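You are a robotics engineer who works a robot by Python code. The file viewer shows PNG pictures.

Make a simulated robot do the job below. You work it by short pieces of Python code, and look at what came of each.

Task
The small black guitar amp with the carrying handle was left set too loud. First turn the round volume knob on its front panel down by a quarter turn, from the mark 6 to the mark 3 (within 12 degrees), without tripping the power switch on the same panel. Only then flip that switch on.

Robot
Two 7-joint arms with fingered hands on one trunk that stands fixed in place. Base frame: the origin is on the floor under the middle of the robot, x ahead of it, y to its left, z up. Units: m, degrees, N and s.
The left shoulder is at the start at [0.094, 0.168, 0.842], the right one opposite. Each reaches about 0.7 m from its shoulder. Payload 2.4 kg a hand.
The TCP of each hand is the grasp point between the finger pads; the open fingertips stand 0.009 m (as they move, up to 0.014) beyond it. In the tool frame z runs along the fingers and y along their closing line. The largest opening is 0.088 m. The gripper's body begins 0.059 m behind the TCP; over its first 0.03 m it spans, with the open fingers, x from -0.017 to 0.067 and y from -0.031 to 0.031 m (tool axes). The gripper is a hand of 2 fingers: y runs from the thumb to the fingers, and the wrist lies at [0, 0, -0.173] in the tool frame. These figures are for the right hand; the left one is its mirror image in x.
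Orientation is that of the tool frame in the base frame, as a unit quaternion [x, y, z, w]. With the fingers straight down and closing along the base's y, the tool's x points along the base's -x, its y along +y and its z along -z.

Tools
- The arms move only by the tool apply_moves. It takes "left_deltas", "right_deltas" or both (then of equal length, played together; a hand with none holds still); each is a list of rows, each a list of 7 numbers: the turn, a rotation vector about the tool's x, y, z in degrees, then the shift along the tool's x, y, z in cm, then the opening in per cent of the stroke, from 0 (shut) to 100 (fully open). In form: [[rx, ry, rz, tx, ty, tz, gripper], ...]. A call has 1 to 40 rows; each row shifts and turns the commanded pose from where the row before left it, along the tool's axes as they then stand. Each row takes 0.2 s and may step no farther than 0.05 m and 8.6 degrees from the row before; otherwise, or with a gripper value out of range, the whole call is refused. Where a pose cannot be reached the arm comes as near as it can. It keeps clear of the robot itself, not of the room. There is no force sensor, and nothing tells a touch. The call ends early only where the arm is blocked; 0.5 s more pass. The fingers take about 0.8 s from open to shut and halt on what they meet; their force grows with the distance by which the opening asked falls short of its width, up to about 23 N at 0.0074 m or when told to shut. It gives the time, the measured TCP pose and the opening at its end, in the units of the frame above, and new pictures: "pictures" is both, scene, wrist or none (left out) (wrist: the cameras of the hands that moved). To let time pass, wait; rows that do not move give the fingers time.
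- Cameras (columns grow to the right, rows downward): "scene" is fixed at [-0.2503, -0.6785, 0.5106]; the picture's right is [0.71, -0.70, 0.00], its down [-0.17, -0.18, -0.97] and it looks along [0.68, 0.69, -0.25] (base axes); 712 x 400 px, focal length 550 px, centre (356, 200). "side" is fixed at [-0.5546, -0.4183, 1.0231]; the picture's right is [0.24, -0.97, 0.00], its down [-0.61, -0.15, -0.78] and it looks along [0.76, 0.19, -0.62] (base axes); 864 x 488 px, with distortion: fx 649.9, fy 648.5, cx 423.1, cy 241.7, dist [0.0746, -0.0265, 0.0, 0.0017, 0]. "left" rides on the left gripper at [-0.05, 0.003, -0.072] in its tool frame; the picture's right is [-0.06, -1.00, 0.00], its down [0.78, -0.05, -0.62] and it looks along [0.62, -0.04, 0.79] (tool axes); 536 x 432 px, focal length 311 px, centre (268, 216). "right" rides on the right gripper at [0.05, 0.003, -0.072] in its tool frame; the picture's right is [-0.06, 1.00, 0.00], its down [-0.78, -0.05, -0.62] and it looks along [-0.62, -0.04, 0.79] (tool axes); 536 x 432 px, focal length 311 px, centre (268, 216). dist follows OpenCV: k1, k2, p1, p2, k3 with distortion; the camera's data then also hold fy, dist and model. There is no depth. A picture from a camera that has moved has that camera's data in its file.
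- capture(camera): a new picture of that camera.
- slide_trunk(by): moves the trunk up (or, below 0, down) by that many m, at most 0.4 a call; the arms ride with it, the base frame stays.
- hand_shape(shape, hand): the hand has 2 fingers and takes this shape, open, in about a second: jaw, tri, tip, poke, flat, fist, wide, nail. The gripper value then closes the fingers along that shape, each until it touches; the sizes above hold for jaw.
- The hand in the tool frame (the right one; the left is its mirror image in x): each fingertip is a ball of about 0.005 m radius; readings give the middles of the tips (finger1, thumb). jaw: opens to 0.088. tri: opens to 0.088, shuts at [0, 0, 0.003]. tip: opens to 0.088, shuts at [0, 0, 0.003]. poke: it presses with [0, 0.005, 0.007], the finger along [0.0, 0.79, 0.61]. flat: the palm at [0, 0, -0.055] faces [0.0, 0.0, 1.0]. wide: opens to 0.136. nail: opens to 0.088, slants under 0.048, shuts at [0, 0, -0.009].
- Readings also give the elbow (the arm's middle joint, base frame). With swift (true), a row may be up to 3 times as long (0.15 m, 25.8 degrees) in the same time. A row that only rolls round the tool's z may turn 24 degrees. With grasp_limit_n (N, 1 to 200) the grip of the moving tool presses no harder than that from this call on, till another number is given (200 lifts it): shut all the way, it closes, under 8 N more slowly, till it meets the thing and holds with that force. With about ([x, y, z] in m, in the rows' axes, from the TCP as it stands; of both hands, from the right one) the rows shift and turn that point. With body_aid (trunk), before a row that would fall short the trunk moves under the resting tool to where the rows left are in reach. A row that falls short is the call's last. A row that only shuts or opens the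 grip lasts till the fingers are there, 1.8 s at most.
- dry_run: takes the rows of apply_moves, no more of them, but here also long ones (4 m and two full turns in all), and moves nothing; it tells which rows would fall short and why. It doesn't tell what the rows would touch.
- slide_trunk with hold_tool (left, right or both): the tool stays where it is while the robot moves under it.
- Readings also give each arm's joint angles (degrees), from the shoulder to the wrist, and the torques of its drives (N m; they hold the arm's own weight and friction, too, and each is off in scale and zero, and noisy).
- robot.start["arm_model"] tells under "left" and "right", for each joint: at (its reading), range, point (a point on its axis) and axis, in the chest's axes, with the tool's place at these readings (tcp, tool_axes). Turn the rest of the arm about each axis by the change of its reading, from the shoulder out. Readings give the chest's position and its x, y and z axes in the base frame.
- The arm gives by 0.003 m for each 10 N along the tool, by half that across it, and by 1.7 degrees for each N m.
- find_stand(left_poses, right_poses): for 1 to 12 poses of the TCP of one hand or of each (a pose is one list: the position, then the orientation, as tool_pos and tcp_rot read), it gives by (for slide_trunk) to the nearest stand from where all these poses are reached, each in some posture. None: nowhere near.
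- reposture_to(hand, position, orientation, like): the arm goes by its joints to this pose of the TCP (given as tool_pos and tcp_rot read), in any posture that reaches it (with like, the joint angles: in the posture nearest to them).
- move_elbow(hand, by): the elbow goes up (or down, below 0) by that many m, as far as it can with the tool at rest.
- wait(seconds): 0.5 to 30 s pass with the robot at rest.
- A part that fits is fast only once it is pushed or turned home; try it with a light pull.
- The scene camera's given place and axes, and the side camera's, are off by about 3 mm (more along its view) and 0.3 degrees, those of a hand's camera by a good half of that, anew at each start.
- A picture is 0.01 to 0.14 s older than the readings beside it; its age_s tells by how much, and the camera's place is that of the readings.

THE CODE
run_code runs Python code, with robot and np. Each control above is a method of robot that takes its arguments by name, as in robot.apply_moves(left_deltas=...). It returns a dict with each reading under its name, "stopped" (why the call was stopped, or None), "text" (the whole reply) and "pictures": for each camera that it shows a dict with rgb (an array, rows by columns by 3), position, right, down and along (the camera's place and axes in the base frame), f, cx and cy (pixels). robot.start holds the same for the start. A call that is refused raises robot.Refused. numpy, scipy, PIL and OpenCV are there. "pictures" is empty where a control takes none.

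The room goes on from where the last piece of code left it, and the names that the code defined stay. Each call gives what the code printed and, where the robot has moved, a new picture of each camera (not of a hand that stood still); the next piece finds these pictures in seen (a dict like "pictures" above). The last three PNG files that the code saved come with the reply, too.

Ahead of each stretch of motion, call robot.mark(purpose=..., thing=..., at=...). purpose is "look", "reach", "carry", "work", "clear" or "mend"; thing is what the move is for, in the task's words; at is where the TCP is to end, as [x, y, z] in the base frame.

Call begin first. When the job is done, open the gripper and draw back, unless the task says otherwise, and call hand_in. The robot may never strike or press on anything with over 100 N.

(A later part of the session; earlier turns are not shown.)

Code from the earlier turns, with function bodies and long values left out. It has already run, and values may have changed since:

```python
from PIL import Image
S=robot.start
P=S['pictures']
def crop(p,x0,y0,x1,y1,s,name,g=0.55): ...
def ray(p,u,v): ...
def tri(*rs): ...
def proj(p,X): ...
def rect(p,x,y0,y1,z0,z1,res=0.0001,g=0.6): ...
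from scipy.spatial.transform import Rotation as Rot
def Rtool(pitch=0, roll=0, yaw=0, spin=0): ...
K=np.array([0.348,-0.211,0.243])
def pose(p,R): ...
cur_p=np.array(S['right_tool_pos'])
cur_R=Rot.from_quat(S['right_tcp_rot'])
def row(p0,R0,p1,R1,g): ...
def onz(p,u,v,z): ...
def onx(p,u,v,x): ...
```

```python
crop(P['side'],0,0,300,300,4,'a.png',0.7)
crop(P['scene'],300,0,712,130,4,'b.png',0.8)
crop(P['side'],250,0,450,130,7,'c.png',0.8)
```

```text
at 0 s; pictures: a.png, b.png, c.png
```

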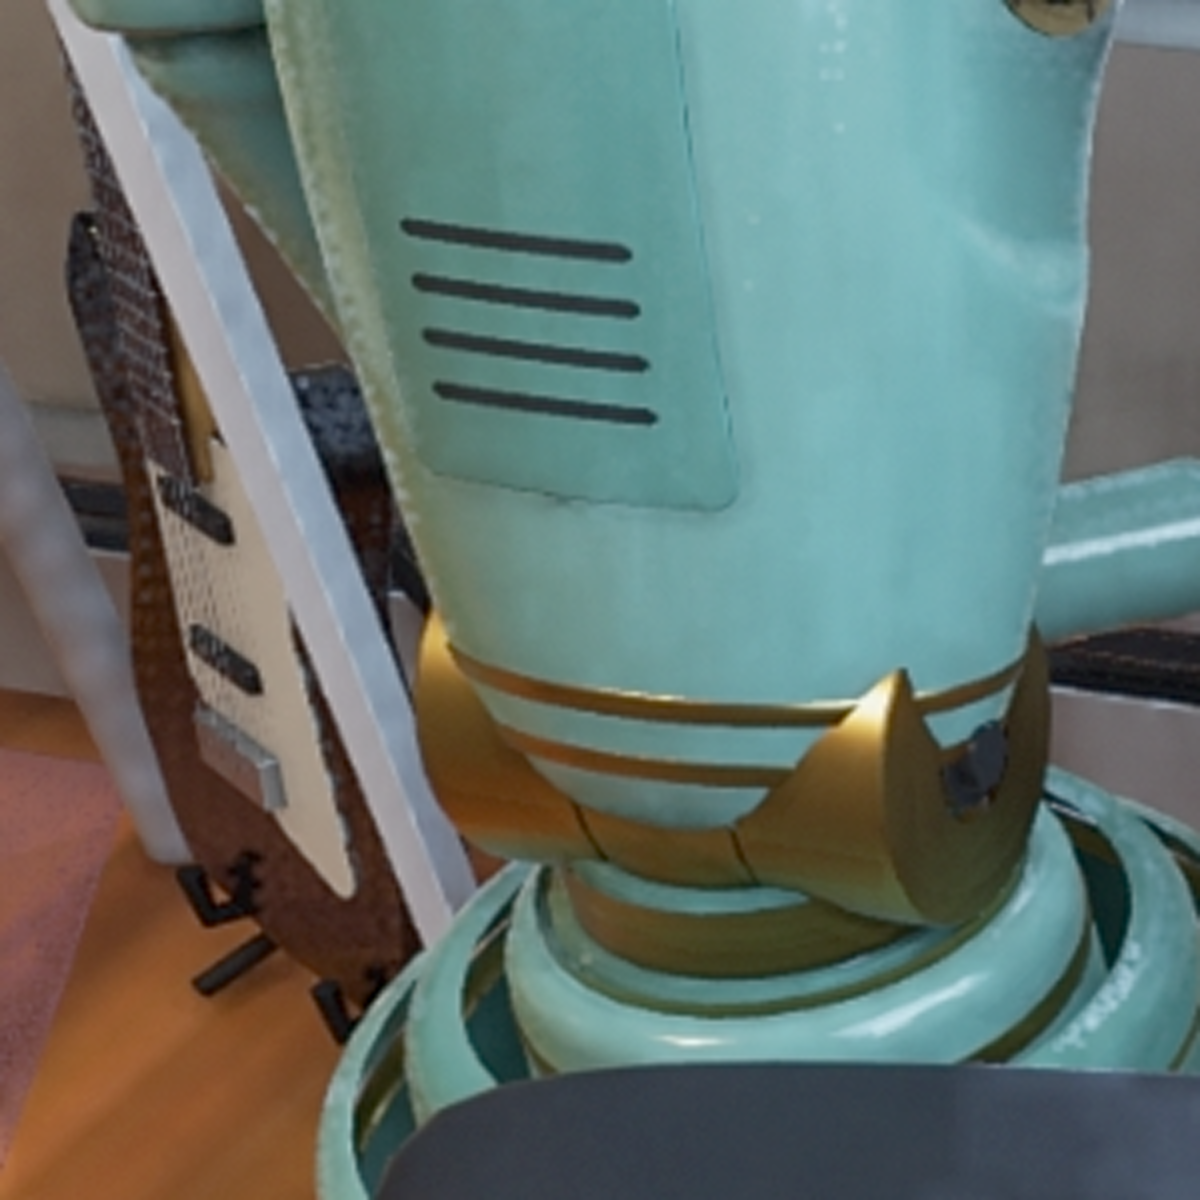

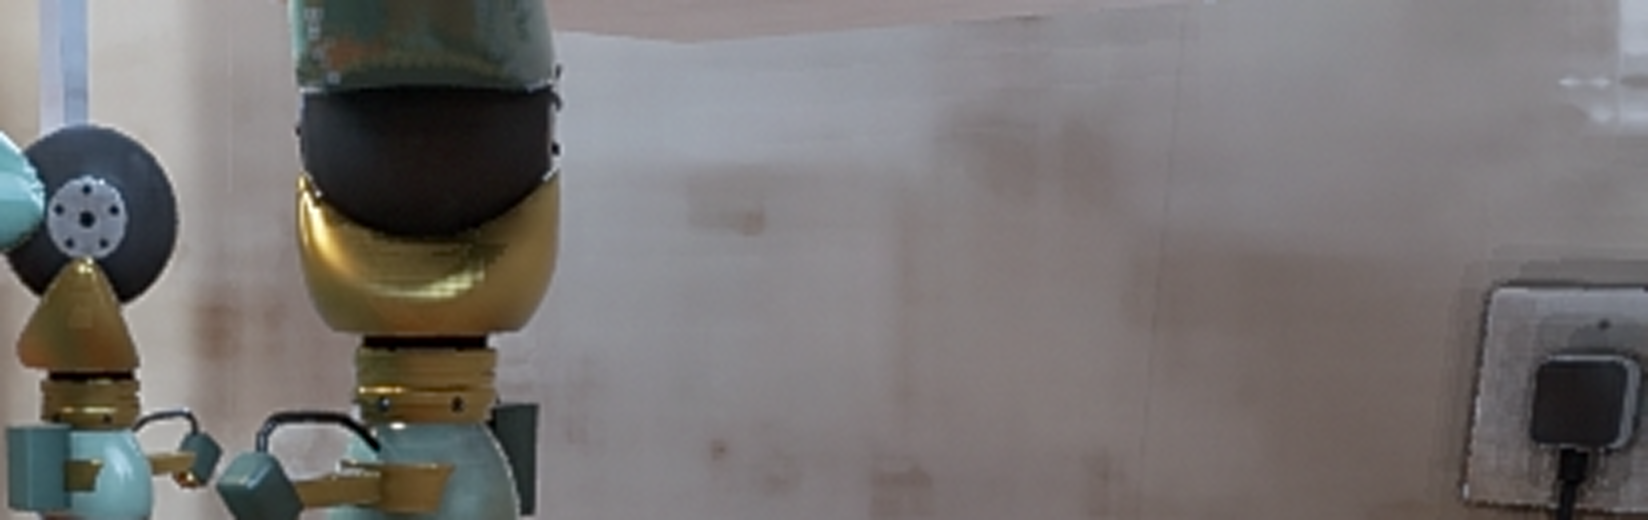

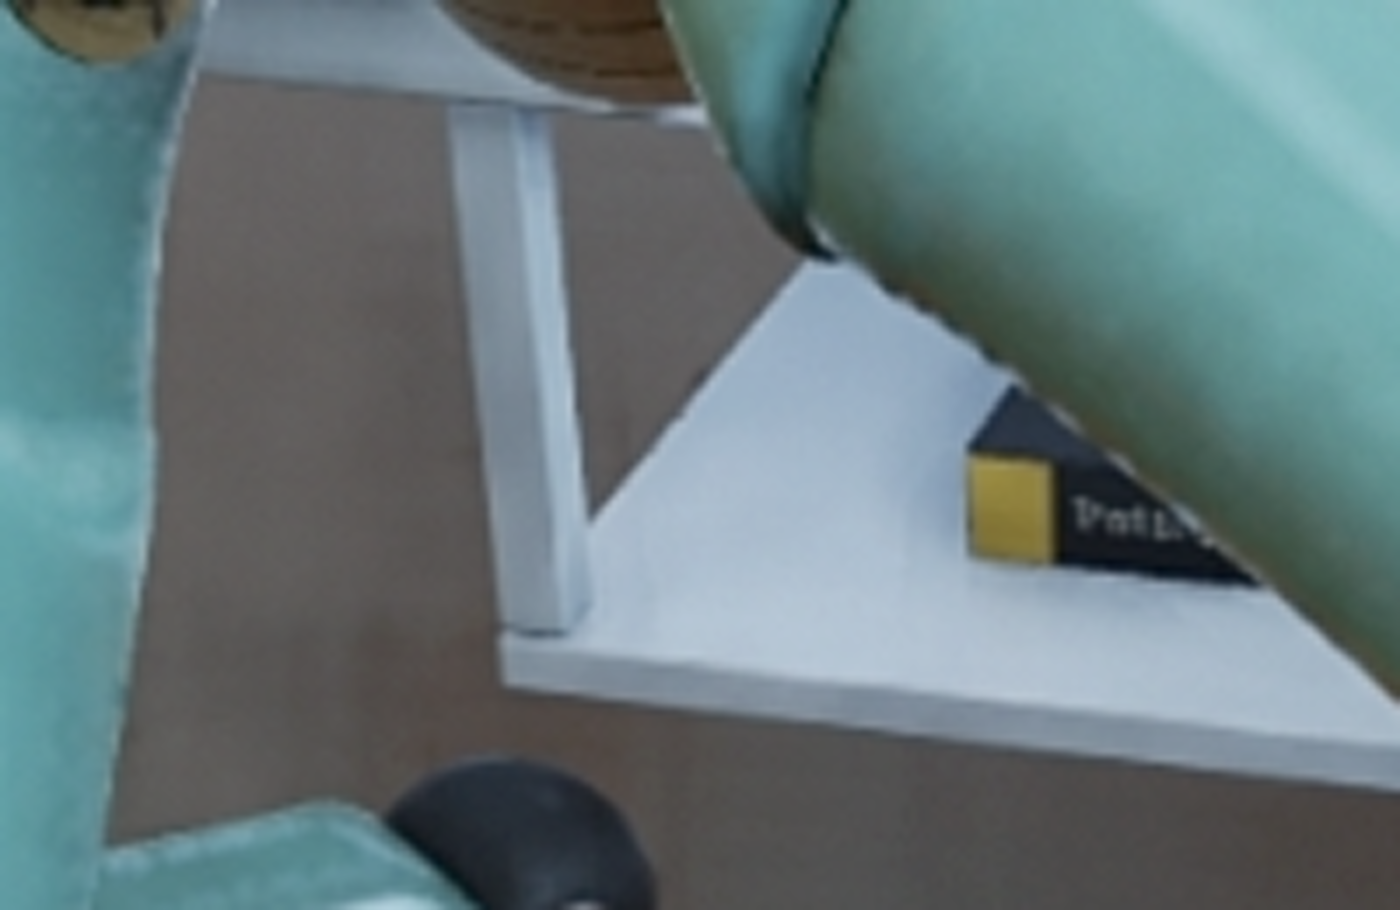

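```python
def ony(p,u,v,y):
    o,d=ray(p,u,v);return o+d*(y-o[1])/d[1]
sd=P['side'];sc=P['scene']
for z in (0.57,0.58,0.585,0.59,0.6,0.61):
    c=onz(sc,472.5,10.5,z)
    print(z,'scene corner',c.round(3),'side left edge',onz(sd,250+590/7,520/7,z+0.012).round(3),onz(sd,250+815/7,255/7,z+0.012).round(3),'back',onz(sd,493,30,z+0.012).round(3),'front',onz(sd,250+505/7,685/7,z).round(3),onz(sd,450,790/7,z).round(3))
# legs
print('rear leg foot',onz(sc,200+365/3,781/3,0).round(3))
for y in (0.31,0.33,0.35,0.37):
    print(y,'front leg near corner',ony(sd,110/4,40/4,y).round(3),ony(sd,455/4,915/4,y).round(3))
for x in (0.19,0.21,0.23,0.25):
    print(x,'apron bottom',onx(sd,250+200/7,72/7,x).round(3),onx(sd,230+1090/3,65/3,x).round(3),onx(sd,230+1090/3,50/3,x).round(3))
print('waist pivot',ony(sd,975/4,770/4,-0.09).round(3),ony(sd,975/4,770/4,-0.10).round(3))
```

```text
0.57 scene corner [ 0.376 -0.252  0.57 ] side left edge [ 0.362 -0.047  0.582] [ 0.525 -0.049  0.582] back [ 0.608 -0.263  0.582] front [ 0.302 -0.048  0.57 ] [ 0.302 -0.249  0.57 ]
0.58 scene corner [ 0.482 -0.181  0.58 ] side left edge [ 0.341 -0.056  0.592] [ 0.5   -0.057  0.592] back [ 0.581 -0.266  0.592] front [ 0.283 -0.056  0.58 ] [ 0.283 -0.252  0.58 ]
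0.585 scene corner [ 0.534 -0.145  0.585] side left edge [ 0.331 -0.06   0.597] [ 0.488 -0.062  0.597] back [ 0.568 -0.268  0.597] front [ 0.274 -0.06   0.585] [ 0.273 -0.254  0.585]
0.59 scene corner [ 0.587 -0.109  0.59 ] side left edge [ 0.32  -0.064  0.602] [ 0.476 -0.066  0.602] back [ 0.555 -0.27   0.602] front [ 0.264 -0.064  0.59 ] [ 0.264 -0.256  0.59 ]
0.6 scene corner [ 0.693 -0.037  0.6  ] side left edge [ 0.3   -0.073  0.612] [ 0.451 -0.074  0.612] back [ 0.529 -0.273  0.612] front [ 0.245 -0.073  0.6  ] [ 0.245 -0.26   0.6  ]
0.61 scene corner [0.798 0.034 0.61 ] side left edge [ 0.279 -0.081  0.622] [ 0.427 -0.083  0.622] back [ 0.502 -0.277  0.622] front [ 0.227 -0.081  0.61 ] [ 0.226 -0.264  0.61 ]
rear leg foot [0.63  0.348 0.   ]
0.31 front leg near corner [0.186 0.31  0.707] [0.188 0.31  0.336]
0.33 front leg near corner [0.206 0.33  0.699] [0.208 0.33  0.317]
0.35 front leg near corner [0.226 0.35  0.69 ] [0.228 0.35  0.298]
0.37 front leg near corner [0.247 0.37  0.681] [0.249 0.37  0.279]
0.19 apron bottom [ 0.19  -0.052  0.74 ] [ 0.19  -0.429  0.759] [ 0.19  -0.428  0.764]
0.21 apron bottom [ 0.21  -0.042  0.733] [ 0.21  -0.429  0.752] [ 0.21  -0.428  0.757]
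0.23 apron bottom [ 0.23  -0.032  0.725] [ 0.23  -0.429  0.745] [ 0.23  -0.428  0.75 ]
0.25 apron bottom [ 0.25  -0.022  0.718] [ 0.25  -0.43   0.737] [ 0.25  -0.429  0.743]
waist pivot [-0.033 -0.09   0.623] [-0.048 -0.1    0.635]
at 0 s; pictures: none, as the robot has not moved
```

```python
crop(P['side'],420,0,620,60,7,'a.png',1.3)
def path_rows(p0,R0,poses,g=50):
    rows=[]
    for p,R in poses:
        rows.append(row(p0,R0,p,R,g));p0,R0=np.array(p),R
    return rows
Kc=np.array([0.349,-0.211,0.243])
for pitch in (40,50,60):
  for s0,s1 in ((45,-45),(50,-40),(40,-50)):
    ps=[]
    for s in np.linspace(s0,s1,7):
        R=Rtool(pitch,0,0,s); ps.append((Kc-R.apply([0,0,0.003]),R))
    r=robot.dry_run(right_deltas=path_rows(cur_p,cur_R,ps))
    print(pitch,s0,s1,r['text'].split('\n')[0])
```

```text
40 45 -45 right hand would fall short: row 1, 2, 3, 4, 5, 6, 7 (row 1: joint 7 at its end (1 is at the shoulder); short by 0.026 m and 8.0 degrees; the last pose is in reach with the trunk moved by -0.05 m; with body_aid the robot looks for a place from which the rows are in reach)
40 50 -40 right hand would fall short: row 1, 2, 3, 4, 5, 6, 7 (row 1: joint 7 at its end (1 is at the shoulder); short by 0.031 m and 10.0 degrees; the last pose is in reach with the trunk moved by -0.05 m; with body_aid the robot looks for a place from which the rows are in reach)
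40 40 -50 right hand would fall short: row 1, 2, 7 (row 1: the arm is stretched; short by 0.012 m and 4.0 degrees; the last pose is in reach with the trunk moved by -0.05 m; with body_aid the robot looks for a place from which the rows are in reach)
50 45 -45 right hand would fall short: row 1, 2, 4, 5 (row 1: joint 7 at its end (1 is at the shoulder); short by 0.017 m and 5.0 degrees; the last pose is in reach with the trunk moved by -0.05 m; with body_aid the robot looks for a place from which the rows are in reach)
50 50 -40 right hand would fall short: row 1, 2, 5 (row 1: joint 7 at its end (1 is at the shoulder); short by 0.024 m and 7.0 degrees; another posture of the arm reaches the last pose; with body_aid the robot looks for a place from which the rows are in reach)
50 40 -50 right hand would fall short: row 1, 2, 5, 7 (row 1: joint 7 at its end (1 is at the shoulder); short by 0.011 m and 3.0 degrees; the last pose is in reach with the trunk moved by -0.05 m; with body_aid the robot looks for a place from which the rows are in reach)
60 45 -45 right hand would fall short: row 1, 7 (row 1: the arm is stretched; short by 0.015 m and 4.0 degrees; no clear posture reaches the last pose from here; it does with the tool turned by [26.0, 11.0, 11.0] degrees about the base axes; with body_aid the robot looks for a place from which the rows are in reach)
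60 50 -40 right hand would fall short: row 1, 2, 6, 7 (row 1: the arm is stretched; short by 0.024 m and 6.0 degrees; the last pose is in reach with the trunk moved by -0.05 m; with body_aid the robot looks for a place from which the rows are in reach)
60 40 -50 right hand would fall short: row 1, 5, 6, 7 (row 1: the arm is stretched; short by 0.008 m and 2.0 degrees; no clear posture reaches the last pose from here; it does with the tool turned by [26.0, 12.0, 10.0] degrees about the base axes; with body_aid the robot looks for a place from which the rows are in reach)
at 0 s; pictures: scene, side, a.png
```

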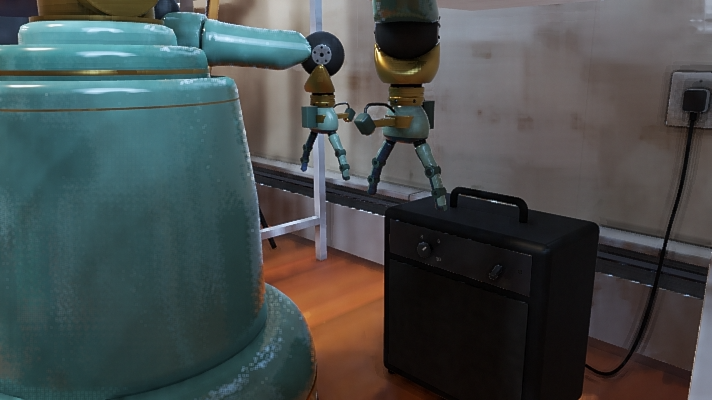

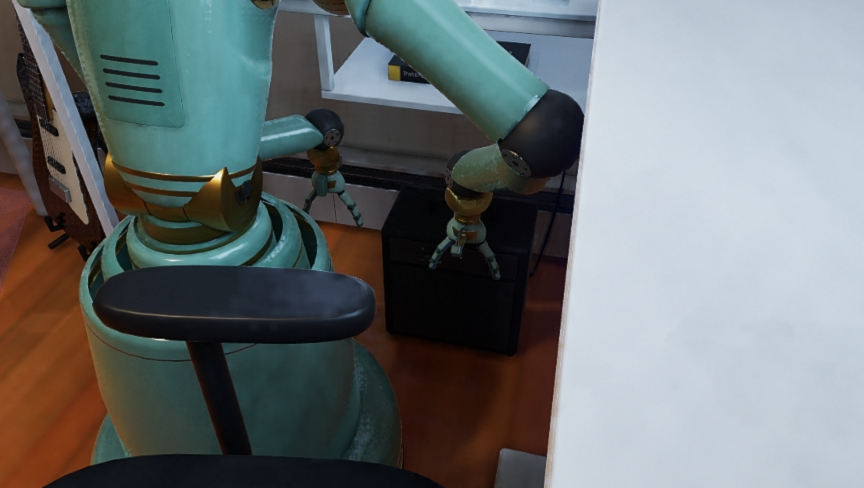

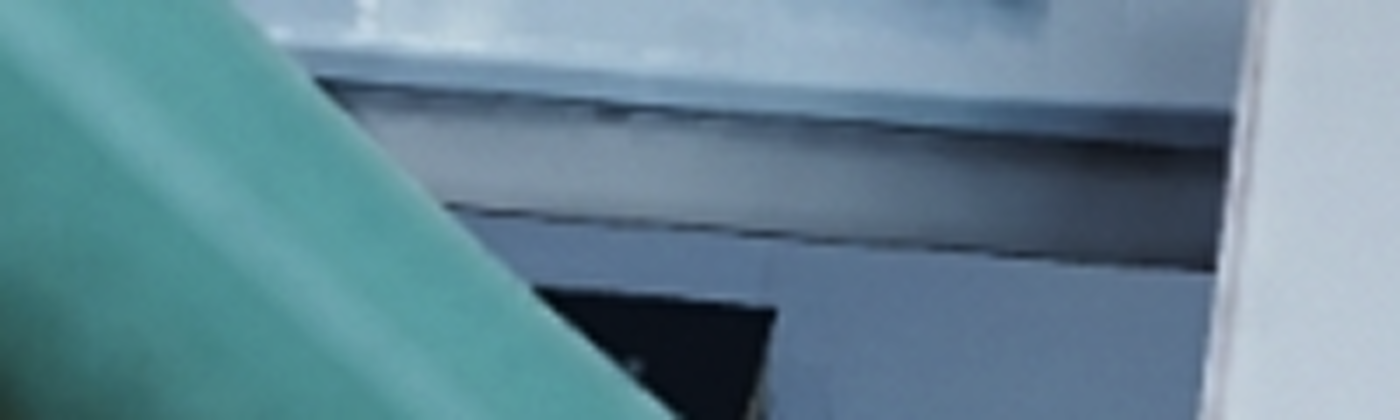

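```python
import time,re
def probe(Wp,pitch,yaw=0):
    R=Rtool(pitch,0,yaw); p=np.array(Wp)+R.apply([0,0,0.173])
    t=robot.dry_run(right_deltas=[row(cur_p,cur_R,p,R,50)])['text'].split('\n')[0]
    if 'every row' in t or 'another posture' in t: return 0,t
    m=re.search(r'trunk moved by (-?[\d.]+)',t)
    return (float(m.group(1)) if m else None),t
sh=np.array([0.094,-0.168,0.842])
t0=time.time()
for ang in (0,30,60,90):
    d=np.array([np.sin(np.radians(ang)),-0.15,-np.cos(np.radians(ang))]);d/=np.linalg.norm(d)
    out=[]
    for L in np.arange(0.51,0.68,0.01):
        out.append((round(L,3),probe(sh+L*d,max(50-ang,-20))[0]))
    print(ang,[(float(a),b) for a,b in out],time.time()-t0)
```

```text
0 [(0.51, 0), (0.52, 0), (0.53, -0.05), (0.54, -0.05), (0.55, -0.05), (0.56, -0.05), (0.57, -0.05), (0.58, None), (0.59, None), (0.6, None), (0.61, None), (0.62, None), (0.63, None), (0.64, None), (0.65, None), (0.66, None), (0.67, None), (0.68, None)] 13.96177077293396
30 [(0.51, 0), (0.52, 0), (0.53, -0.05), (0.54, -0.05), (0.55, -0.05), (0.56, -0.05), (0.57, -0.05), (0.58, None), (0.59, None), (0.6, None), (0.61, None), (0.62, None), (0.63, None), (0.64, None), (0.65, None), (0.66, None), (0.67, None), (0.68, None)] 30.54283618927002
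60 [(0.51, 0), (0.52, 0), (0.53, -0.05), (0.54, -0.05), (0.55, -0.05), (0.56, -0.05), (0.57, None), (0.58, None), (0.59, None), (0.6, None), (0.61, None), (0.62, None), (0.63, None), (0.64, None), (0.65, None), (0.66, None), (0.67, None), (0.68, None)] 51.180381774902344
90 [(0.51, 0), (0.52, 0), (0.53, -0.05), (0.54, None), (0.55, None), (0.56, None), (0.57, None), (0.58, None), (0.59, None), (0.6, None), (0.61, None), (0.62, None), (0.63, None), (0.64, None), (0.65, None), (0.66, None), (0.67, None), (0.68, None)] 76.38730072975159
at 0 s; pictures: scene, side
```

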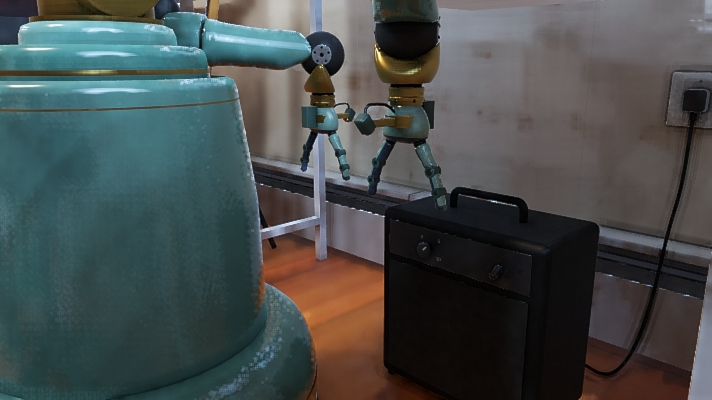

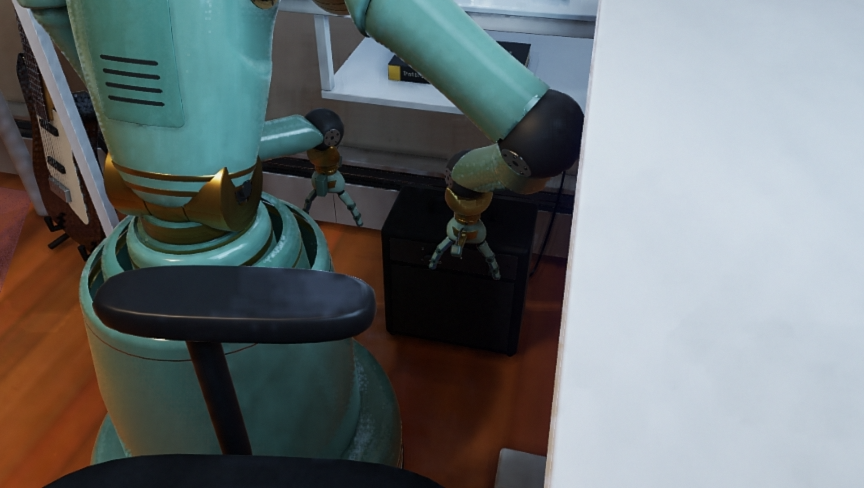

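```python
from scipy.spatial.transform import Slerp
def interp(p0,R0,p1,R1,n,ease=False):
    sl=Slerp([0,1],Rot.concatenate([R0,R1]))
    ts=np.linspace(0,1,n+1)[1:]
    if ease: ts=0.5*ts+0.5*(3*ts**2-2*ts**3)
    return [(np.array(p0)+(np.array(p1)-p0)*t,sl(t)) for t in ts]
off=np.array([-0.011,0,0.045])
for pitch in (30,35,40,45):
  for s0 in (40,45,35):
    R=Rtool(pitch,0,0,s0); g=Kc-R.apply([0,0,0.005])
    pre=g-R.apply([0,0,0.04])
    ps=interp(cur_p,cur_R,pre+off,R,12)+interp(pre+off,R,g+off,R,2)
    for s in np.linspace(s0,s0-90,16)[1:]:
        R=Rtool(pitch,0,0,s); ps.append((Kc+off-R.apply([0,0,0.005]),R))
    ps.append((ps[-1][0]-R.apply([0,0,0.025]),R))
    r=robot.dry_run(right_deltas=path_rows(cur_p,cur_R,ps))
    print(pitch,s0,r['text'].split('\n')[0])
```

```text
30 40 right hand would fall short: row 30 (row 30: the arm would meet the robot's body; short by 0.009 m and 0.0 degrees; no clear posture reaches the last pose from here; it does with the tool turned by [5.0, 14.0, -2.0] degrees about the base axes; with body_aid the robot looks for a place from which the rows are in reach)
30 45 right hand would fall short: row 30 (row 30: the arm would meet the robot's body; short by 0.007 m and 0.0 degrees; no clear posture reaches the last pose from here; it does with the tool turned by [5.0, 14.0, -1.0] degrees about the base axes; with body_aid the robot looks for a place from which the rows are in reach)
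30 35 right hand would fall short: row 30 (row 30: the arm would meet the robot's body; short by 0.013 m and 0.0 degrees; no clear posture reaches the last pose from here; it does with the tool turned by [5.0, 14.0, -3.0] degrees about the base axes; with body_aid the robot looks for a place from which the rows are in reach)
35 40 right hand would fall short: row 30 (row 30: the arm would meet the robot's body; short by 0.013 m and 0.0 degrees; no clear posture reaches the last pose from here; it does with the tool turned by [6.0, 13.0, -3.0] degrees about the base axes; with body_aid the robot looks for a place from which the rows are in reach)
35 45 right hand would fall short: row 30 (row 30: the arm would meet the robot's body; short by 0.004 m and 0.0 degrees; no clear posture reaches the last pose from here; it does with the tool turned by [0.0, 11.0, -11.0] degrees about the base axes; with body_aid the robot looks for a place from which the rows are in reach)
35 35 right hand would fall short: row 30 (row 30: the arm would meet the robot's body; short by 0.012 m and 0.0 degrees; no clear posture reaches the last pose from here; it does with the tool turned by [6.0, 13.0, -4.0] degrees about the base axes; with body_aid the robot looks for a place from which the rows are in reach)
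40 40 right hand would fall short: row 30 (row 30: the arm would meet the robot's body; short by 0.007 m and 0.0 degrees; no clear posture reaches the last pose from here; it does with the tool turned by [0.0, 10.0, -12.0] degrees about the base axes; with body_aid the robot looks for a place from which the rows are in reach)
40 45 right hand would fall short: row 28 (row 28: the arm would meet the robot's body; short by 0.001 m and 3.0 degrees; another posture of the arm reaches the last pose; with body_aid the robot looks for a place from which the rows are in reach)
40 35 right hand would fall short: row 30 (row 30: the arm would meet the robot's body; short by 0.013 m and 0.0 degrees; no clear posture reaches the last pose from here; it does with the tool turned by [7.0, 13.0, -4.0] degrees about the base axes; with body_aid the robot looks for a place from which the rows are in reach)
45 40 right hand would fall short: row 30 (row 30: the arm would meet the robot's body; short by 0.007 m and 0.0 degrees; another posture of the arm reaches the last pose; with body_aid the robot looks for a place from which the rows are in reach)
45 45 every row is in reach
45 35 right hand would fall short: row 30 (row 30: the arm would meet the robot's body; short by 0.009 m and 0.0 degrees; no clear posture reaches the last pose from here; it does with the tool turned by [0.0, 9.0, -12.0] degrees about the base axes; with body_aid the robot looks for a place from which the rows are in reach)
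at 0 s; pictures: scene, side
```

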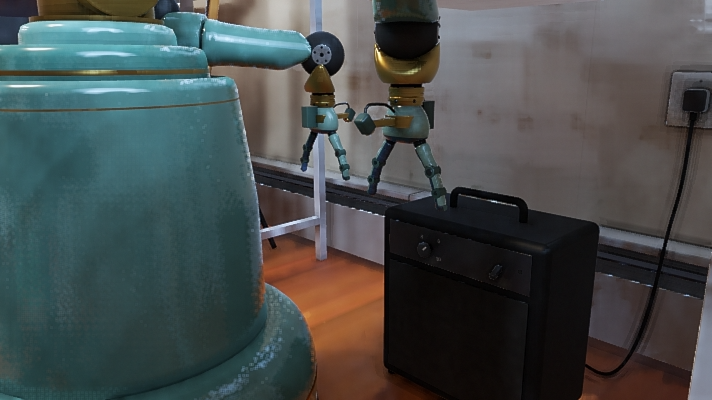

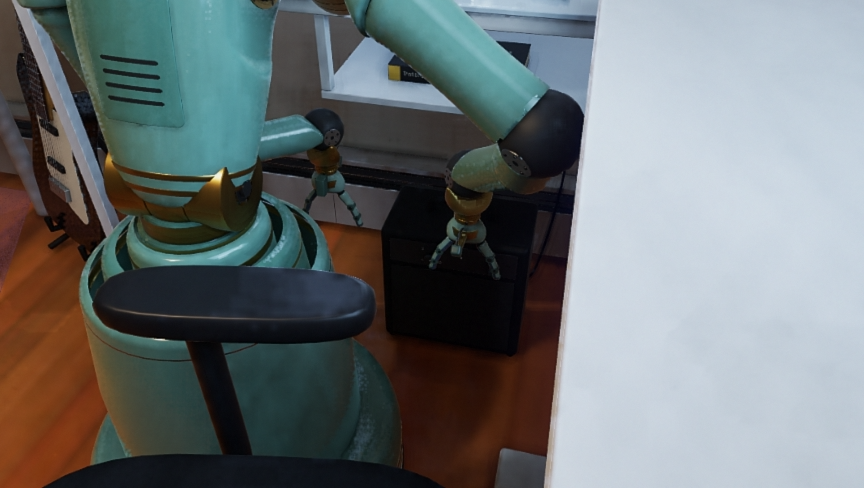

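```python
cmd_p,cmd_R=cur_p.copy(),cur_R
def show(r):
    for k in ('stopped','time_s','right_tool_pos','right_tcp_rot','right_width','right_fingertips','right_joint angles','right_joint torques','right_elbow','left_tool_pos','chest position','chest axes','trunk travel left (down, up)'):
        if k in r: print(k,r[k])
def go(poses,grips,pictures='both',**kw):
    global cmd_p,cmd_R
    if np.isscalar(grips): grips=[grips]*len(poses)
    rows=[];p0,R0=cmd_p,cmd_R
    for (p,R),g in zip(poses,grips):
        rows.append(row(p0,R0,p,R,g));p0,R0=np.array(p),R
    r=robot.apply_moves(right_deltas=rows,pictures=pictures,**kw)
    cmd_p,cmd_R=p0,R0
    show(r)
    print('err',(np.array(r['right_tool_pos'])-cmd_p).round(4),(Rot.from_quat(r['right_tcp_rot'])*cmd_R.inv()).as_rotvec(degrees=True).round(2))
    return r
R1=Rtool(35,0,0,45)
pre=Kc-R1.apply([0,0,0.045])
ps=interp(cmd_p,cmd_R,pre+[0,0,0.045],R1,12,ease=True)
print(robot.dry_run(right_deltas=path_rows(cmd_p,cmd_R,ps))['text'])
robot.mark(purpose='reach',thing='volume knob',at=[float(v) for v in pre])
r=go(ps,list(np.linspace(100,50,13)[1:]))
P1=r['pictures']
```

```text
every row is in reach
right fingertips at the last pose, as now bent (base frame): [[0.315, -0.193, 0.339], [0.314, -0.263, 0.271]]
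stopped None
time_s 3.5
right_tool_pos [0.3101, -0.2272, 0.3055]
right_tcp_rot [0.175, 0.821, 0.338, 0.427]
right_width 0.0436
right_fingertips [[-0.0005, 0.0273, 0.0035], [-0.0001, -0.028, 0.0029]]
right_joint angles [14.7, 39.3, -63.4, 54.5, 46.6, 44.1, -42.5]
right_joint torques [0.6, 5.09, 1.0, 0.28, 0.06, 0.16, -0.07]
right_elbow [0.0964, -0.3212, 0.6146]
left_tool_pos [0.2983, -0.0456, 0.3467]
chest position [0.0769, -0.0007, 0.8478]
chest axes [[0.9533, 0.0004, -0.3021], [0.0, 1.0, 0.0014], [0.3021, -0.0013, 0.9533]]
trunk travel left (down, up) [-0.076, 0.774]
err [-0.002   0.0021 -0.0008] [-0.29 -0.    0.1 ]
at 4 s; pictures: scene, right, side
```

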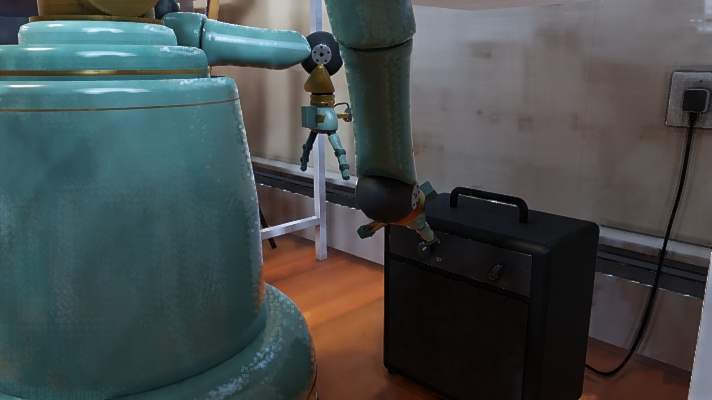

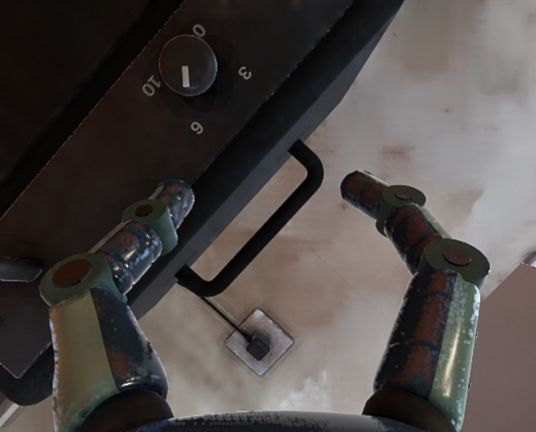

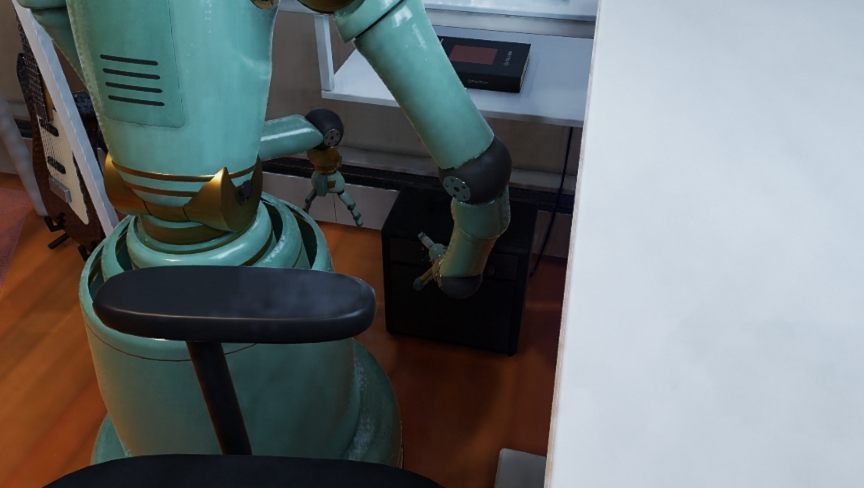

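```python
P1b=robot.capture(camera='right')['pictures']['right']
r1=r
robot.mark(purpose='reach',thing='volume knob',at=[float(v) for v in pre])
r=robot.slide_trunk(by=-0.045)
show(r); r2=r
P2=robot.capture(camera='right')['pictures']['right']
for p in (P1b,P2): print({a:b for a,b in p.items() if a!='rgb'})
```

```text
stopped None
time_s 4.7
right_tool_pos [0.3116, -0.2299, 0.3044]
right_tcp_rot [0.175, 0.821, 0.338, 0.426]
right_width 0.0436
right_fingertips [[-0.0005, 0.0273, 0.0035], [-0.0001, -0.028, 0.0029]]
right_joint angles [15.2, 38.9, -63.9, 52.8, 46.0, 44.9, -41.4]
right_joint torques [1.11, 4.91, 0.88, 0.11, 0.01, 0.22, -0.04]
right_elbow [0.1003, -0.3163, 0.6162]
left_tool_pos [0.2989, -0.0466, 0.3455]
chest position [0.0769, -0.0007, 0.8478]
chest axes [[0.9533, 0.0004, -0.3021], [0.0, 1.0, 0.0014], [0.3021, -0.0013, 0.9533]]
trunk travel left (down, up) [-0.074, 0.776]
{'position': array([ 0.2235, -0.2246,  0.309 ]), 'right': array([0.0352, 0.6728, 0.7389]), 'down': array([-0.0547, -0.737 ,  0.6737]), 'along': array([ 0.9979, -0.0641,  0.0108]), 'f': 310.9, 'cx': 268.0, 'cy': 216.0, 'age_s': 0.04}
{'position': array([ 0.2237, -0.2268,  0.3082]), 'right': array([0.0351, 0.6731, 0.7387]), 'down': array([-0.0547, -0.7368,  0.6739]), 'along': array([ 0.9978, -0.0641,  0.0109]), 'f': 310.9, 'cx': 268.0, 'cy': 216.0, 'age_s': 0.033}
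at 5 s; pictures: scene, side
```

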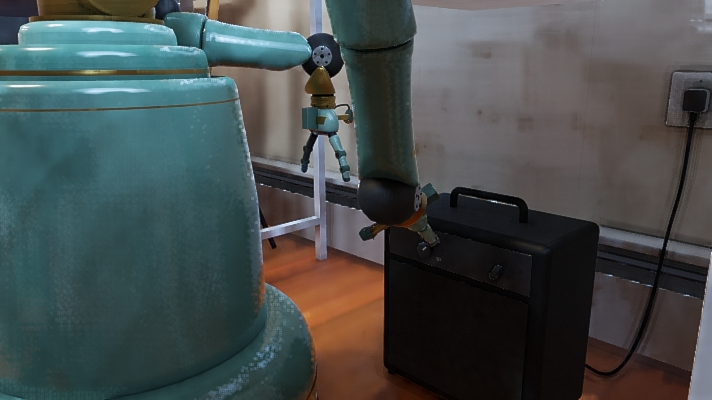

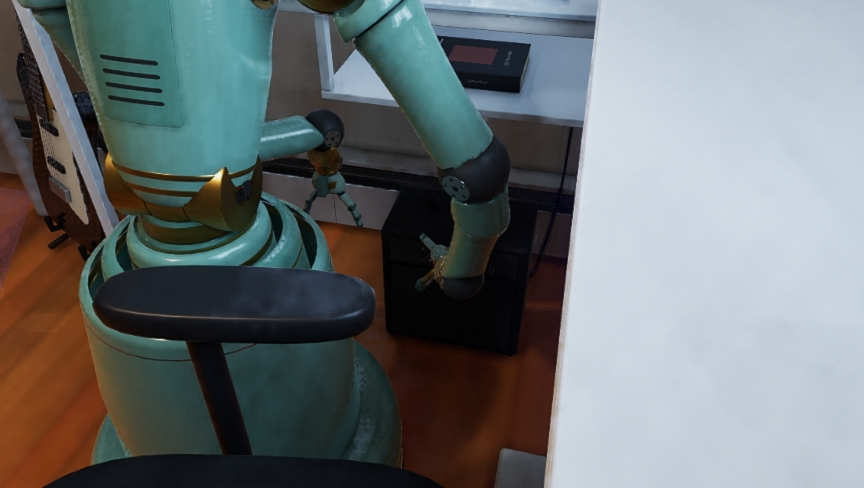

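```python
print(r2['text'])
print(r1['text'])
```

```text
time_s: 4.7
left_tool_pos: [0.2989, -0.0466, 0.3455]
left_tcp_rot: [0.0, 1.0, 0.001, -0.001]
left_width: 0.088
left_shape: jaw
left_fingertips: [[0.0003, 0.0482, 0.0035], [0.0001, -0.05, 0.0035]]
left_joint angles: [17.6, -6.7, -40.6, 79.0, -5.1, -83.5, 131.4]
left_joint torques: [2.76, -3.06, -0.49, 2.41, -0.12, 0.02, -0.02]
left_elbow: [0.1171, 0.1186, 0.5766]
left hand out of reach, approached as far as the arm can: row 1 (row 1: the arm would meet the robot's body; short by 0.043 m and 0.0 degrees)
right_tool_pos: [0.3116, -0.2299, 0.3044]
right_tcp_rot: [0.175, 0.821, 0.338, 0.426]
right_width: 0.0436
right_shape: jaw
right_fingertips: [[-0.0005, 0.0273, 0.0035], [-0.0001, -0.028, 0.0029]]
right_joint angles: [15.2, 38.9, -63.9, 52.8, 46.0, 44.9, -41.4]
right_joint torques: [1.11, 4.91, 0.88, 0.11, 0.01, 0.22, -0.04]
right_elbow: [0.1003, -0.3163, 0.6162]
trunk travel left (down, up): [-0.074, 0.776]
chest position: [0.0769, -0.0007, 0.8478]
chest axes: [[0.9533, 0.0004, -0.3021], [0.0, 1.0, 0.0014], [0.3021, -0.0013, 0.9533]]
time_s: 3.5
left_tool_pos: [0.2983, -0.0456, 0.3467]
left_tcp_rot: [0.0, 1.0, 0.001, -0.001]
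left_width: 0.088
left_shape: jaw
left_fingertips: [[0.0003, 0.0482, 0.0035], [0.0001, -0.05, 0.0035]]
left_joint angles: [17.3, -6.5, -40.7, 79.9, -5.1, -84.1, 131.3]
left_joint torques: [2.92, -3.02, -0.48, 2.48, -0.09, 0.03, -0.02]
left_elbow: [0.1136, 0.116, 0.5763]
right_tool_pos: [0.3101, -0.2272, 0.3055]
right_tcp_rot: [0.175, 0.821, 0.338, 0.427]
right_width: 0.0436
right_shape: jaw
right_fingertips: [[-0.0005, 0.0273, 0.0035], [-0.0001, -0.028, 0.0029]]
right_joint angles: [14.7, 39.3, -63.4, 54.5, 46.6, 44.1, -42.5]
right_joint torques: [0.6, 5.09, 1.0, 0.28, 0.06, 0.16, -0.07]
right_elbow: [0.0964, -0.3212, 0.6146]
right joints allow a turn about the tool's z of: [220.0, -170.0]
trunk travel left (down, up): [-0.076, 0.774]
chest position: [0.0769, -0.0007, 0.8478]
chest axes: [[0.9533, 0.0004, -0.3021], [0.0, 1.0, 0.0014], [0.3021, -0.0013, 0.9533]]
at 5 s; pictures: none, as the robot has not moved
```

```python
from scipy.optimize import least_squares
AM=S['arm_model']
def fk(side,q,chest_p,chest_R):
    m=AM[side];T=Rot.identity();t=np.zeros(3);pts=[]
    for i in range(7):
        p=np.array(m['point'][i]);a=np.array(m['axis'][i]);a=a/np.linalg.norm(a)
        pts.append(T.apply(p)+t)
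        Ri=Rot.from_rotvec(a*np.radians(q[i]-m['at'][i]))
        t=T.apply(p-Ri.apply(p))+t;T=T*Ri
    tcp=T.apply(m['tcp'])+t;Rt=T*Rot.from_matrix(np.array(m['tool_axes']).T)
    return chest_R.apply(tcp)+chest_p,chest_R*Rt,chest_R.apply(np.array(pts))+chest_p
cp=np.array(r2['chest position']);cR=Rot.from_matrix(np.array(r2['chest axes']).T)
ql=np.array(r2['left_joint angles'])
p,R,pts=fk('left',ql,cp,cR);print(p,R.as_quat(),pts[3])
RL=Rot.from_quat(r2['left_tcp_rot'])
for tgt in ([0.2989,-0.0466,0.3455],[0.295,0.0,0.3455]):
  for ey in (0.16,0.19,0.21,0.23):
    def f(q):
        p,R,pts=fk('left',q,cp,cR)
        return np.r_[(p-tgt)*100,(R*RL.inv()).as_rotvec()*10,(pts[3][1]-ey)*30]
    s=least_squares(f,ql);p,R,pts=fk('left',s.x,cp,cR)
    print(tgt,ey,s.x.round(1),pts[3].round(3),np.hypot(*pts[3][:2]).round(3),round(s.cost,4))
```

```text
[ 0.29785198 -0.04437721  0.34748753] [-1.39567958e-04  9.99999719e-01  3.45955356e-04  6.50756965e-04] [0.11549578 0.11920991 0.57592314]
[0.2989, -0.0466, 0.3455] 0.16 [ 31.5   3.4 -63.   77.6  14.3 -81.6 150. ] [0.172 0.16  0.582] 0.235 0.0
[0.2989, -0.0466, 0.3455] 0.19 [ 49.7   8.5 -90.   78.5  34.  -72.6 169. ] [0.239 0.181 0.613] 0.3 0.048
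[0.2989, -0.0466, 0.3455] 0.21 [ 49.6   9.6 -90.   79.8  33.7 -71.4 169.1] [0.238 0.187 0.613] 0.303 0.3375
[0.2989, -0.0466, 0.3455] 0.23 [ 49.5  10.7 -90.   81.   33.5 -70.3 169.3] [0.238 0.192 0.613] 0.305 0.8923
[0.295, 0.0, 0.3455] 0.16 [ 16.3   2.  -40.9  86.4   0.8 -84.4 130.9] [0.109 0.16  0.571] 0.194 0.0
[0.295, 0.0, 0.3455] 0.19 [ 24.2   9.2 -53.9  86.3  11.  -83.2 142.3] [0.142 0.19  0.576] 0.237 0.0
[0.295, 0.0, 0.3455] 0.21 [ 33.1  14.1 -67.1  86.3  20.2 -80.3 152.7] [0.176 0.21  0.587] 0.274 0.0
[0.295, 0.0, 0.3455] 0.23 [ 49.3  17.7 -90.   86.7  33.7 -72.  168.5] [0.234 0.225 0.616] 0.324 0.0175
at 5 s; pictures: none, as the robot has not moved
```

```python
tgt=[0.295,0.0,0.3455];ey=0.20
s=least_squares(f,ql);print(s.x.round(1),fk('left',s.x,cp,cR)[2][3])
robot.mark(purpose='clear',thing='left arm, to let the trunk sink to the volume knob',at=tgt)
r=robot.reposture_to(hand='left',position=tgt,orientation=list(r2['left_tcp_rot']),like=[float(v) for v in s.x])
print(r['text'])
if np.hypot(*r['left_elbow'][:2])>0.23 and r['left_elbow'][0]<0.19:
    robot.mark(purpose='reach',thing='volume knob',at=[float(v) for v in pre])
    r=robot.slide_trunk(by=-0.045)
    print(r['text'])
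r3=r
P3=robot.capture(camera='right')['pictures']['right']
Image.fromarray(P3['rgb']).resize((1072,864),Image.BICUBIC).save('a.png')
```

```text
[ 28.   11.7 -59.7  86.3  15.2 -82.1 147. ] [0.15700823 0.2        0.57986673]
Traceback (most recent call last):
  File "code16", line 4, in <module>
    r=robot.reposture_to(hand='left',position=tgt,orientation=list(r2['left_tcp_rot']),like=[float(v) for v in s.x])
Refused: it found no way there; nothing moved
at 5 s; pictures: scene, side
```

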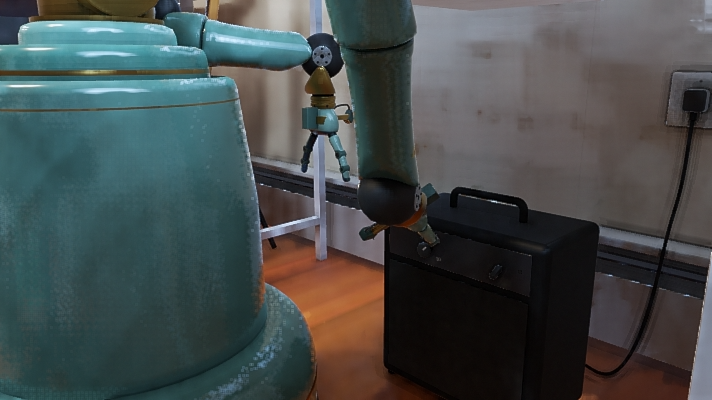

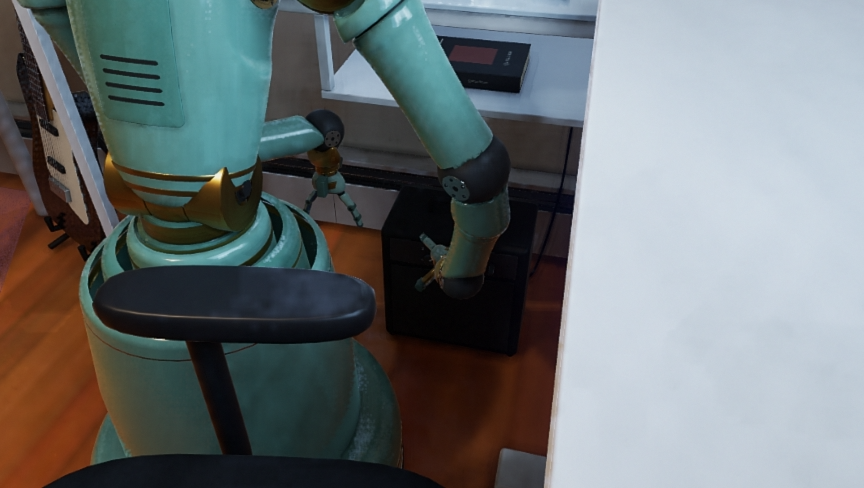

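```python
robot.mark(purpose='clear',thing='left arm, to let the trunk sink to the volume knob',at=list(r2['left_tool_pos']))
r=robot.move_elbow(hand='left',by=0.012)
print(r['text'])
```

```text
time_s: 5.2
left_tool_pos: [0.2989, -0.0466, 0.3455]
left_tcp_rot: [0.0, 1.0, 0.001, -0.001]
left_width: 0.088
left_shape: jaw
left_fingertips: [[0.0003, 0.0482, 0.0035], [0.0001, -0.05, 0.0035]]
left_joint angles: [17.6, -6.7, -40.6, 79.0, -5.1, -83.5, 131.4]
left_joint torques: [2.85, -2.97, -0.47, 2.36, -0.08, 0.01, -0.01]
left_elbow: [0.1171, 0.1186, 0.5766]
right_tool_pos: [0.3117, -0.2299, 0.3044]
right_tcp_rot: [0.175, 0.821, 0.338, 0.426]
right_width: 0.0436
right_shape: jaw
right_fingertips: [[-0.0005, 0.0273, 0.0035], [-0.0001, -0.028, 0.0029]]
right_joint angles: [15.2, 38.9, -63.9, 52.8, 46.0, 44.9, -41.4]
right_joint torques: [1.13, 4.64, 0.85, 0.04, 0.01, 0.26, -0.03]
right_elbow: [0.1003, -0.3163, 0.6162]
trunk travel left (down, up): [-0.074, 0.776]
chest position: [0.0769, -0.0007, 0.8478]
chest axes: [[0.9533, 0.0004, -0.3021], [0.0, 1.0, 0.0014], [0.3021, -0.0013, 0.9533]]
at 5 s; pictures: scene, side
```

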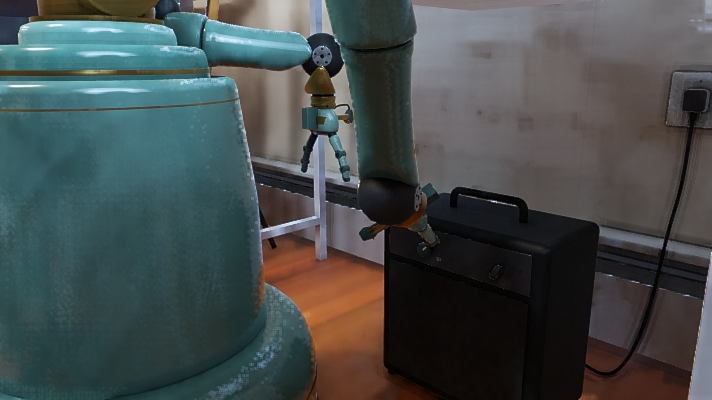

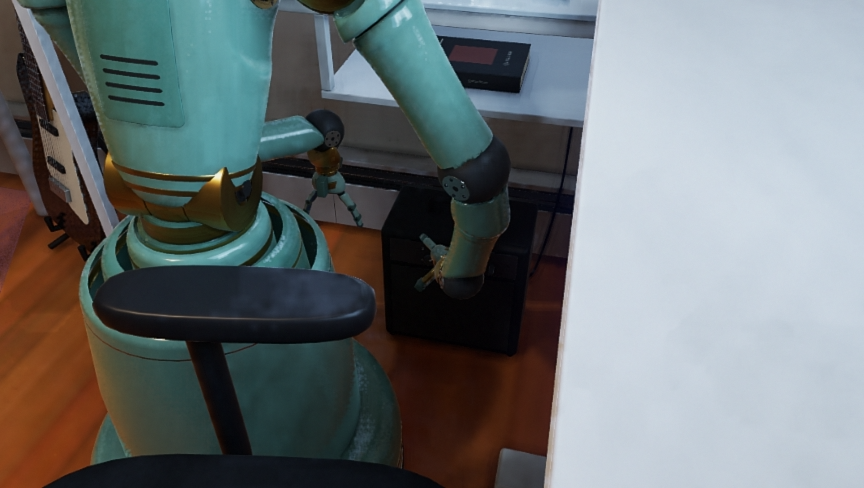

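```python
def sim(side,q0,poses,cp,cR):
    q=np.array(q0,float);out=[]
    for pt,Rt in poses:
        for it in range(6):
            p,R,pts=fk(side,q,cp,cR)
            e=np.r_[pt-p,(Rt*R.inv()).as_rotvec()]
            J=np.zeros((6,7))
            for i in range(7):
                dq=q.copy();dq[i]+=0.01;p2,R2,_=fk(side,dq,cp,cR)
                J[:,i]=np.r_[p2-p,(R2*R.inv()).as_rotvec()]/0.01
            q=q+np.linalg.pinv(J)@e
        out.append((q.copy(),fk(side,q,cp,cR)[2][3]))
    return out
pl=np.array(r2['left_tool_pos'])
for tgt in ([0.43,0.06,0.3455],[0.42,0.03,0.3455],[0.42,0.10,0.3455],[0.40,0.10,0.32],[0.43,0.0,0.3455],[0.42,0.15,0.3455]):
    ps=interp(pl,RL,np.array(tgt),RL,6,True)
    o=sim('left',ql,ps,cp,cR)
    t=robot.dry_run(left_deltas=path_rows(pl,RL,ps,100))['text'].split('\n')[0]
    print(tgt,o[-1][0].round(0),o[-1][1].round(3),[float(np.hypot(*e[:2]).round(3)) for q,e in o],t)
```

```text
[0.43, 0.06, 0.3455] [ 38.  -0. -28.  59.  10. -78. 115.] [0.212 0.155 0.598] [0.177, 0.193, 0.212, 0.232, 0.25, 0.262] every row is in reach
[0.42, 0.03, 0.3455] [ 37.  -4. -30.  59.   7. -78. 118.] [0.208 0.138 0.598] [0.175, 0.189, 0.206, 0.223, 0.239, 0.25] every row is in reach
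[0.42, 0.1, 0.3455] [ 34.   6. -26.  67.  12. -80. 112.] [0.195 0.183 0.59 ] [0.178, 0.196, 0.216, 0.237, 0.255, 0.268] every row is in reach
[0.4, 0.1, 0.32] [ 31.   6. -28.  64.  12. -75. 113.] [0.183 0.184 0.586] [0.177, 0.193, 0.212, 0.231, 0.248, 0.259] every row is in reach
[0.43, 0.0, 0.3455] [ 42.  -9. -31.  49.   6. -75. 120.] [0.227 0.113 0.612] [0.175, 0.188, 0.206, 0.224, 0.241, 0.253] every row is in reach
[0.42, 0.15, 0.3455] [ 33.  12. -23.  69.  17. -79. 107.] [0.189 0.213 0.591] [0.18, 0.201, 0.225, 0.249, 0.27, 0.284] every row is in reach
at 5 s; pictures: scene, side
```

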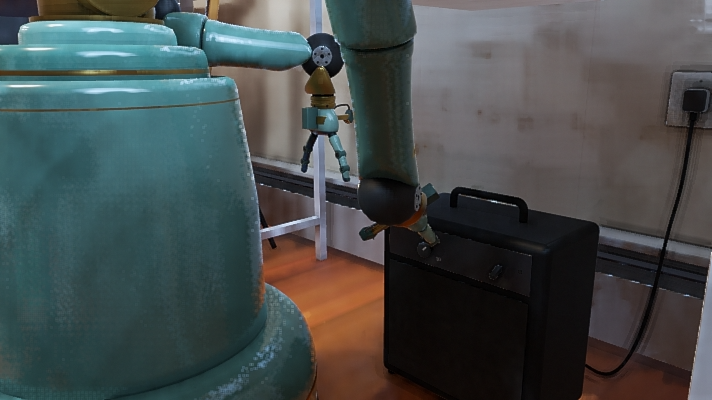

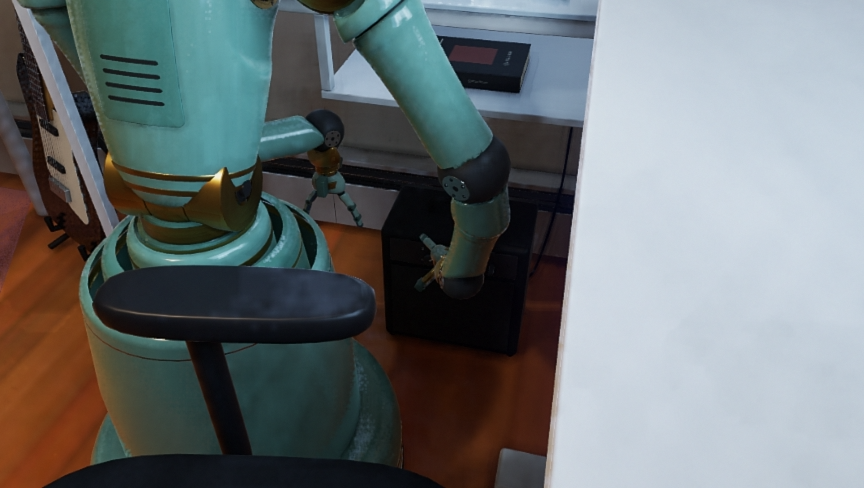

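```python
tgt=[0.395,0.10,0.3455]
ps=interp(pl,RL,np.array(tgt),RL,6,True)
robot.mark(purpose='clear',thing='left arm, to let the trunk sink to the volume knob',at=tgt)
r=robot.apply_moves(left_deltas=path_rows(pl,RL,ps,100),pictures='none')
print(r['text'])
if np.hypot(*r['left_elbow'][:2])>0.225 and r['left_elbow'][0]<0.22:
    robot.mark(purpose='reach',thing='volume knob',at=[float(v) for v in pre])
    r=robot.slide_trunk(by=-0.043)
    print(r['text'])
r3=r
P3=robot.capture(camera='right')['pictures']['right']
Image.fromarray(P3['rgb']).resize((1072,864),Image.BICUBIC).save('a.png')
```

```text
time_s: 7.5
left_tool_pos: [0.3959, 0.1, 0.3495]
left_tcp_rot: [-0.001, 1.0, 0.001, -0.001]
left_width: 0.088
left_shape: jaw
left_fingertips: [[0.0003, 0.0482, 0.0035], [0.0001, -0.05, 0.0035]]
left_joint angles: [25.8, 2.1, -17.6, 77.0, 4.4, -84.2, 106.6]
left_joint torques: [4.37, -0.46, -0.03, 2.6, -0.13, -0.04, 0.02]
left_elbow: [0.1565, 0.1715, 0.5734]
right_tool_pos: [0.3104, -0.2303, 0.3041]
right_tcp_rot: [0.174, 0.821, 0.338, 0.427]
right_width: 0.0436
right_shape: jaw
right_fingertips: [[-0.0005, 0.0273, 0.0035], [-0.0001, -0.028, 0.0029]]
right_joint angles: [14.7, 39.7, -63.4, 54.7, 46.5, 44.2, -42.2]
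right_joint torques: [1.08, 4.75, 0.85, 0.1, 0.01, 0.24, -0.03]
right_elbow: [0.0952, -0.3197, 0.6148]
left joints allow a turn about the tool's z of: [330.0, -80.0]
trunk travel left (down, up): [-0.074, 0.776]
chest position: [0.0787, -0.0003, 0.8454]
chest axes: [[0.9524, 0.0003, -0.3048], [0.0, 1.0, 0.001], [0.3048, -0.0009, 0.9524]]
time_s: 8.7
left_tool_pos: [0.3938, 0.1015, 0.3034]
left_tcp_rot: [0.001, 1.0, 0.001, -0.002]
left_width: 0.088
left_shape: jaw
left_fingertips: [[0.0003, 0.0482, 0.0035], [0.0001, -0.05, 0.0035]]
left_joint angles: [25.8, 2.7, -17.8, 80.3, 4.2, -84.8, 107.1]
left_joint torques: [4.83, -0.82, 0.1, 2.26, -0.09, 0.1, -0.03]
left_elbow: [0.1576, 0.1727, 0.5307]
right_tool_pos: [0.3119, -0.2297, 0.261]
right_tcp_rot: [0.175, 0.821, 0.338, 0.425]
right_width: 0.0436
right_shape: jaw
right_fingertips: [[-0.0005, 0.0273, 0.0035], [-0.0001, -0.028, 0.0029]]
right_joint angles: [6.1, 33.9, -37.0, 56.0, 16.9, 39.2, -29.4]
right_joint torques: [0.57, 3.86, 0.7, 0.22, 0.11, 0.33, -0.02]
right_elbow: [0.0697, -0.3066, 0.5638]
trunk travel left (down, up): [-0.031, 0.819]
chest position: [0.0903, -0.0007, 0.8024]
chest axes: [[0.9362, 0.0003, -0.3515], [0.0, 1.0, 0.0009], [0.3515, -0.0008, 0.9362]]
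at 9 s; pictures: scene, right, left, side, a.png
```

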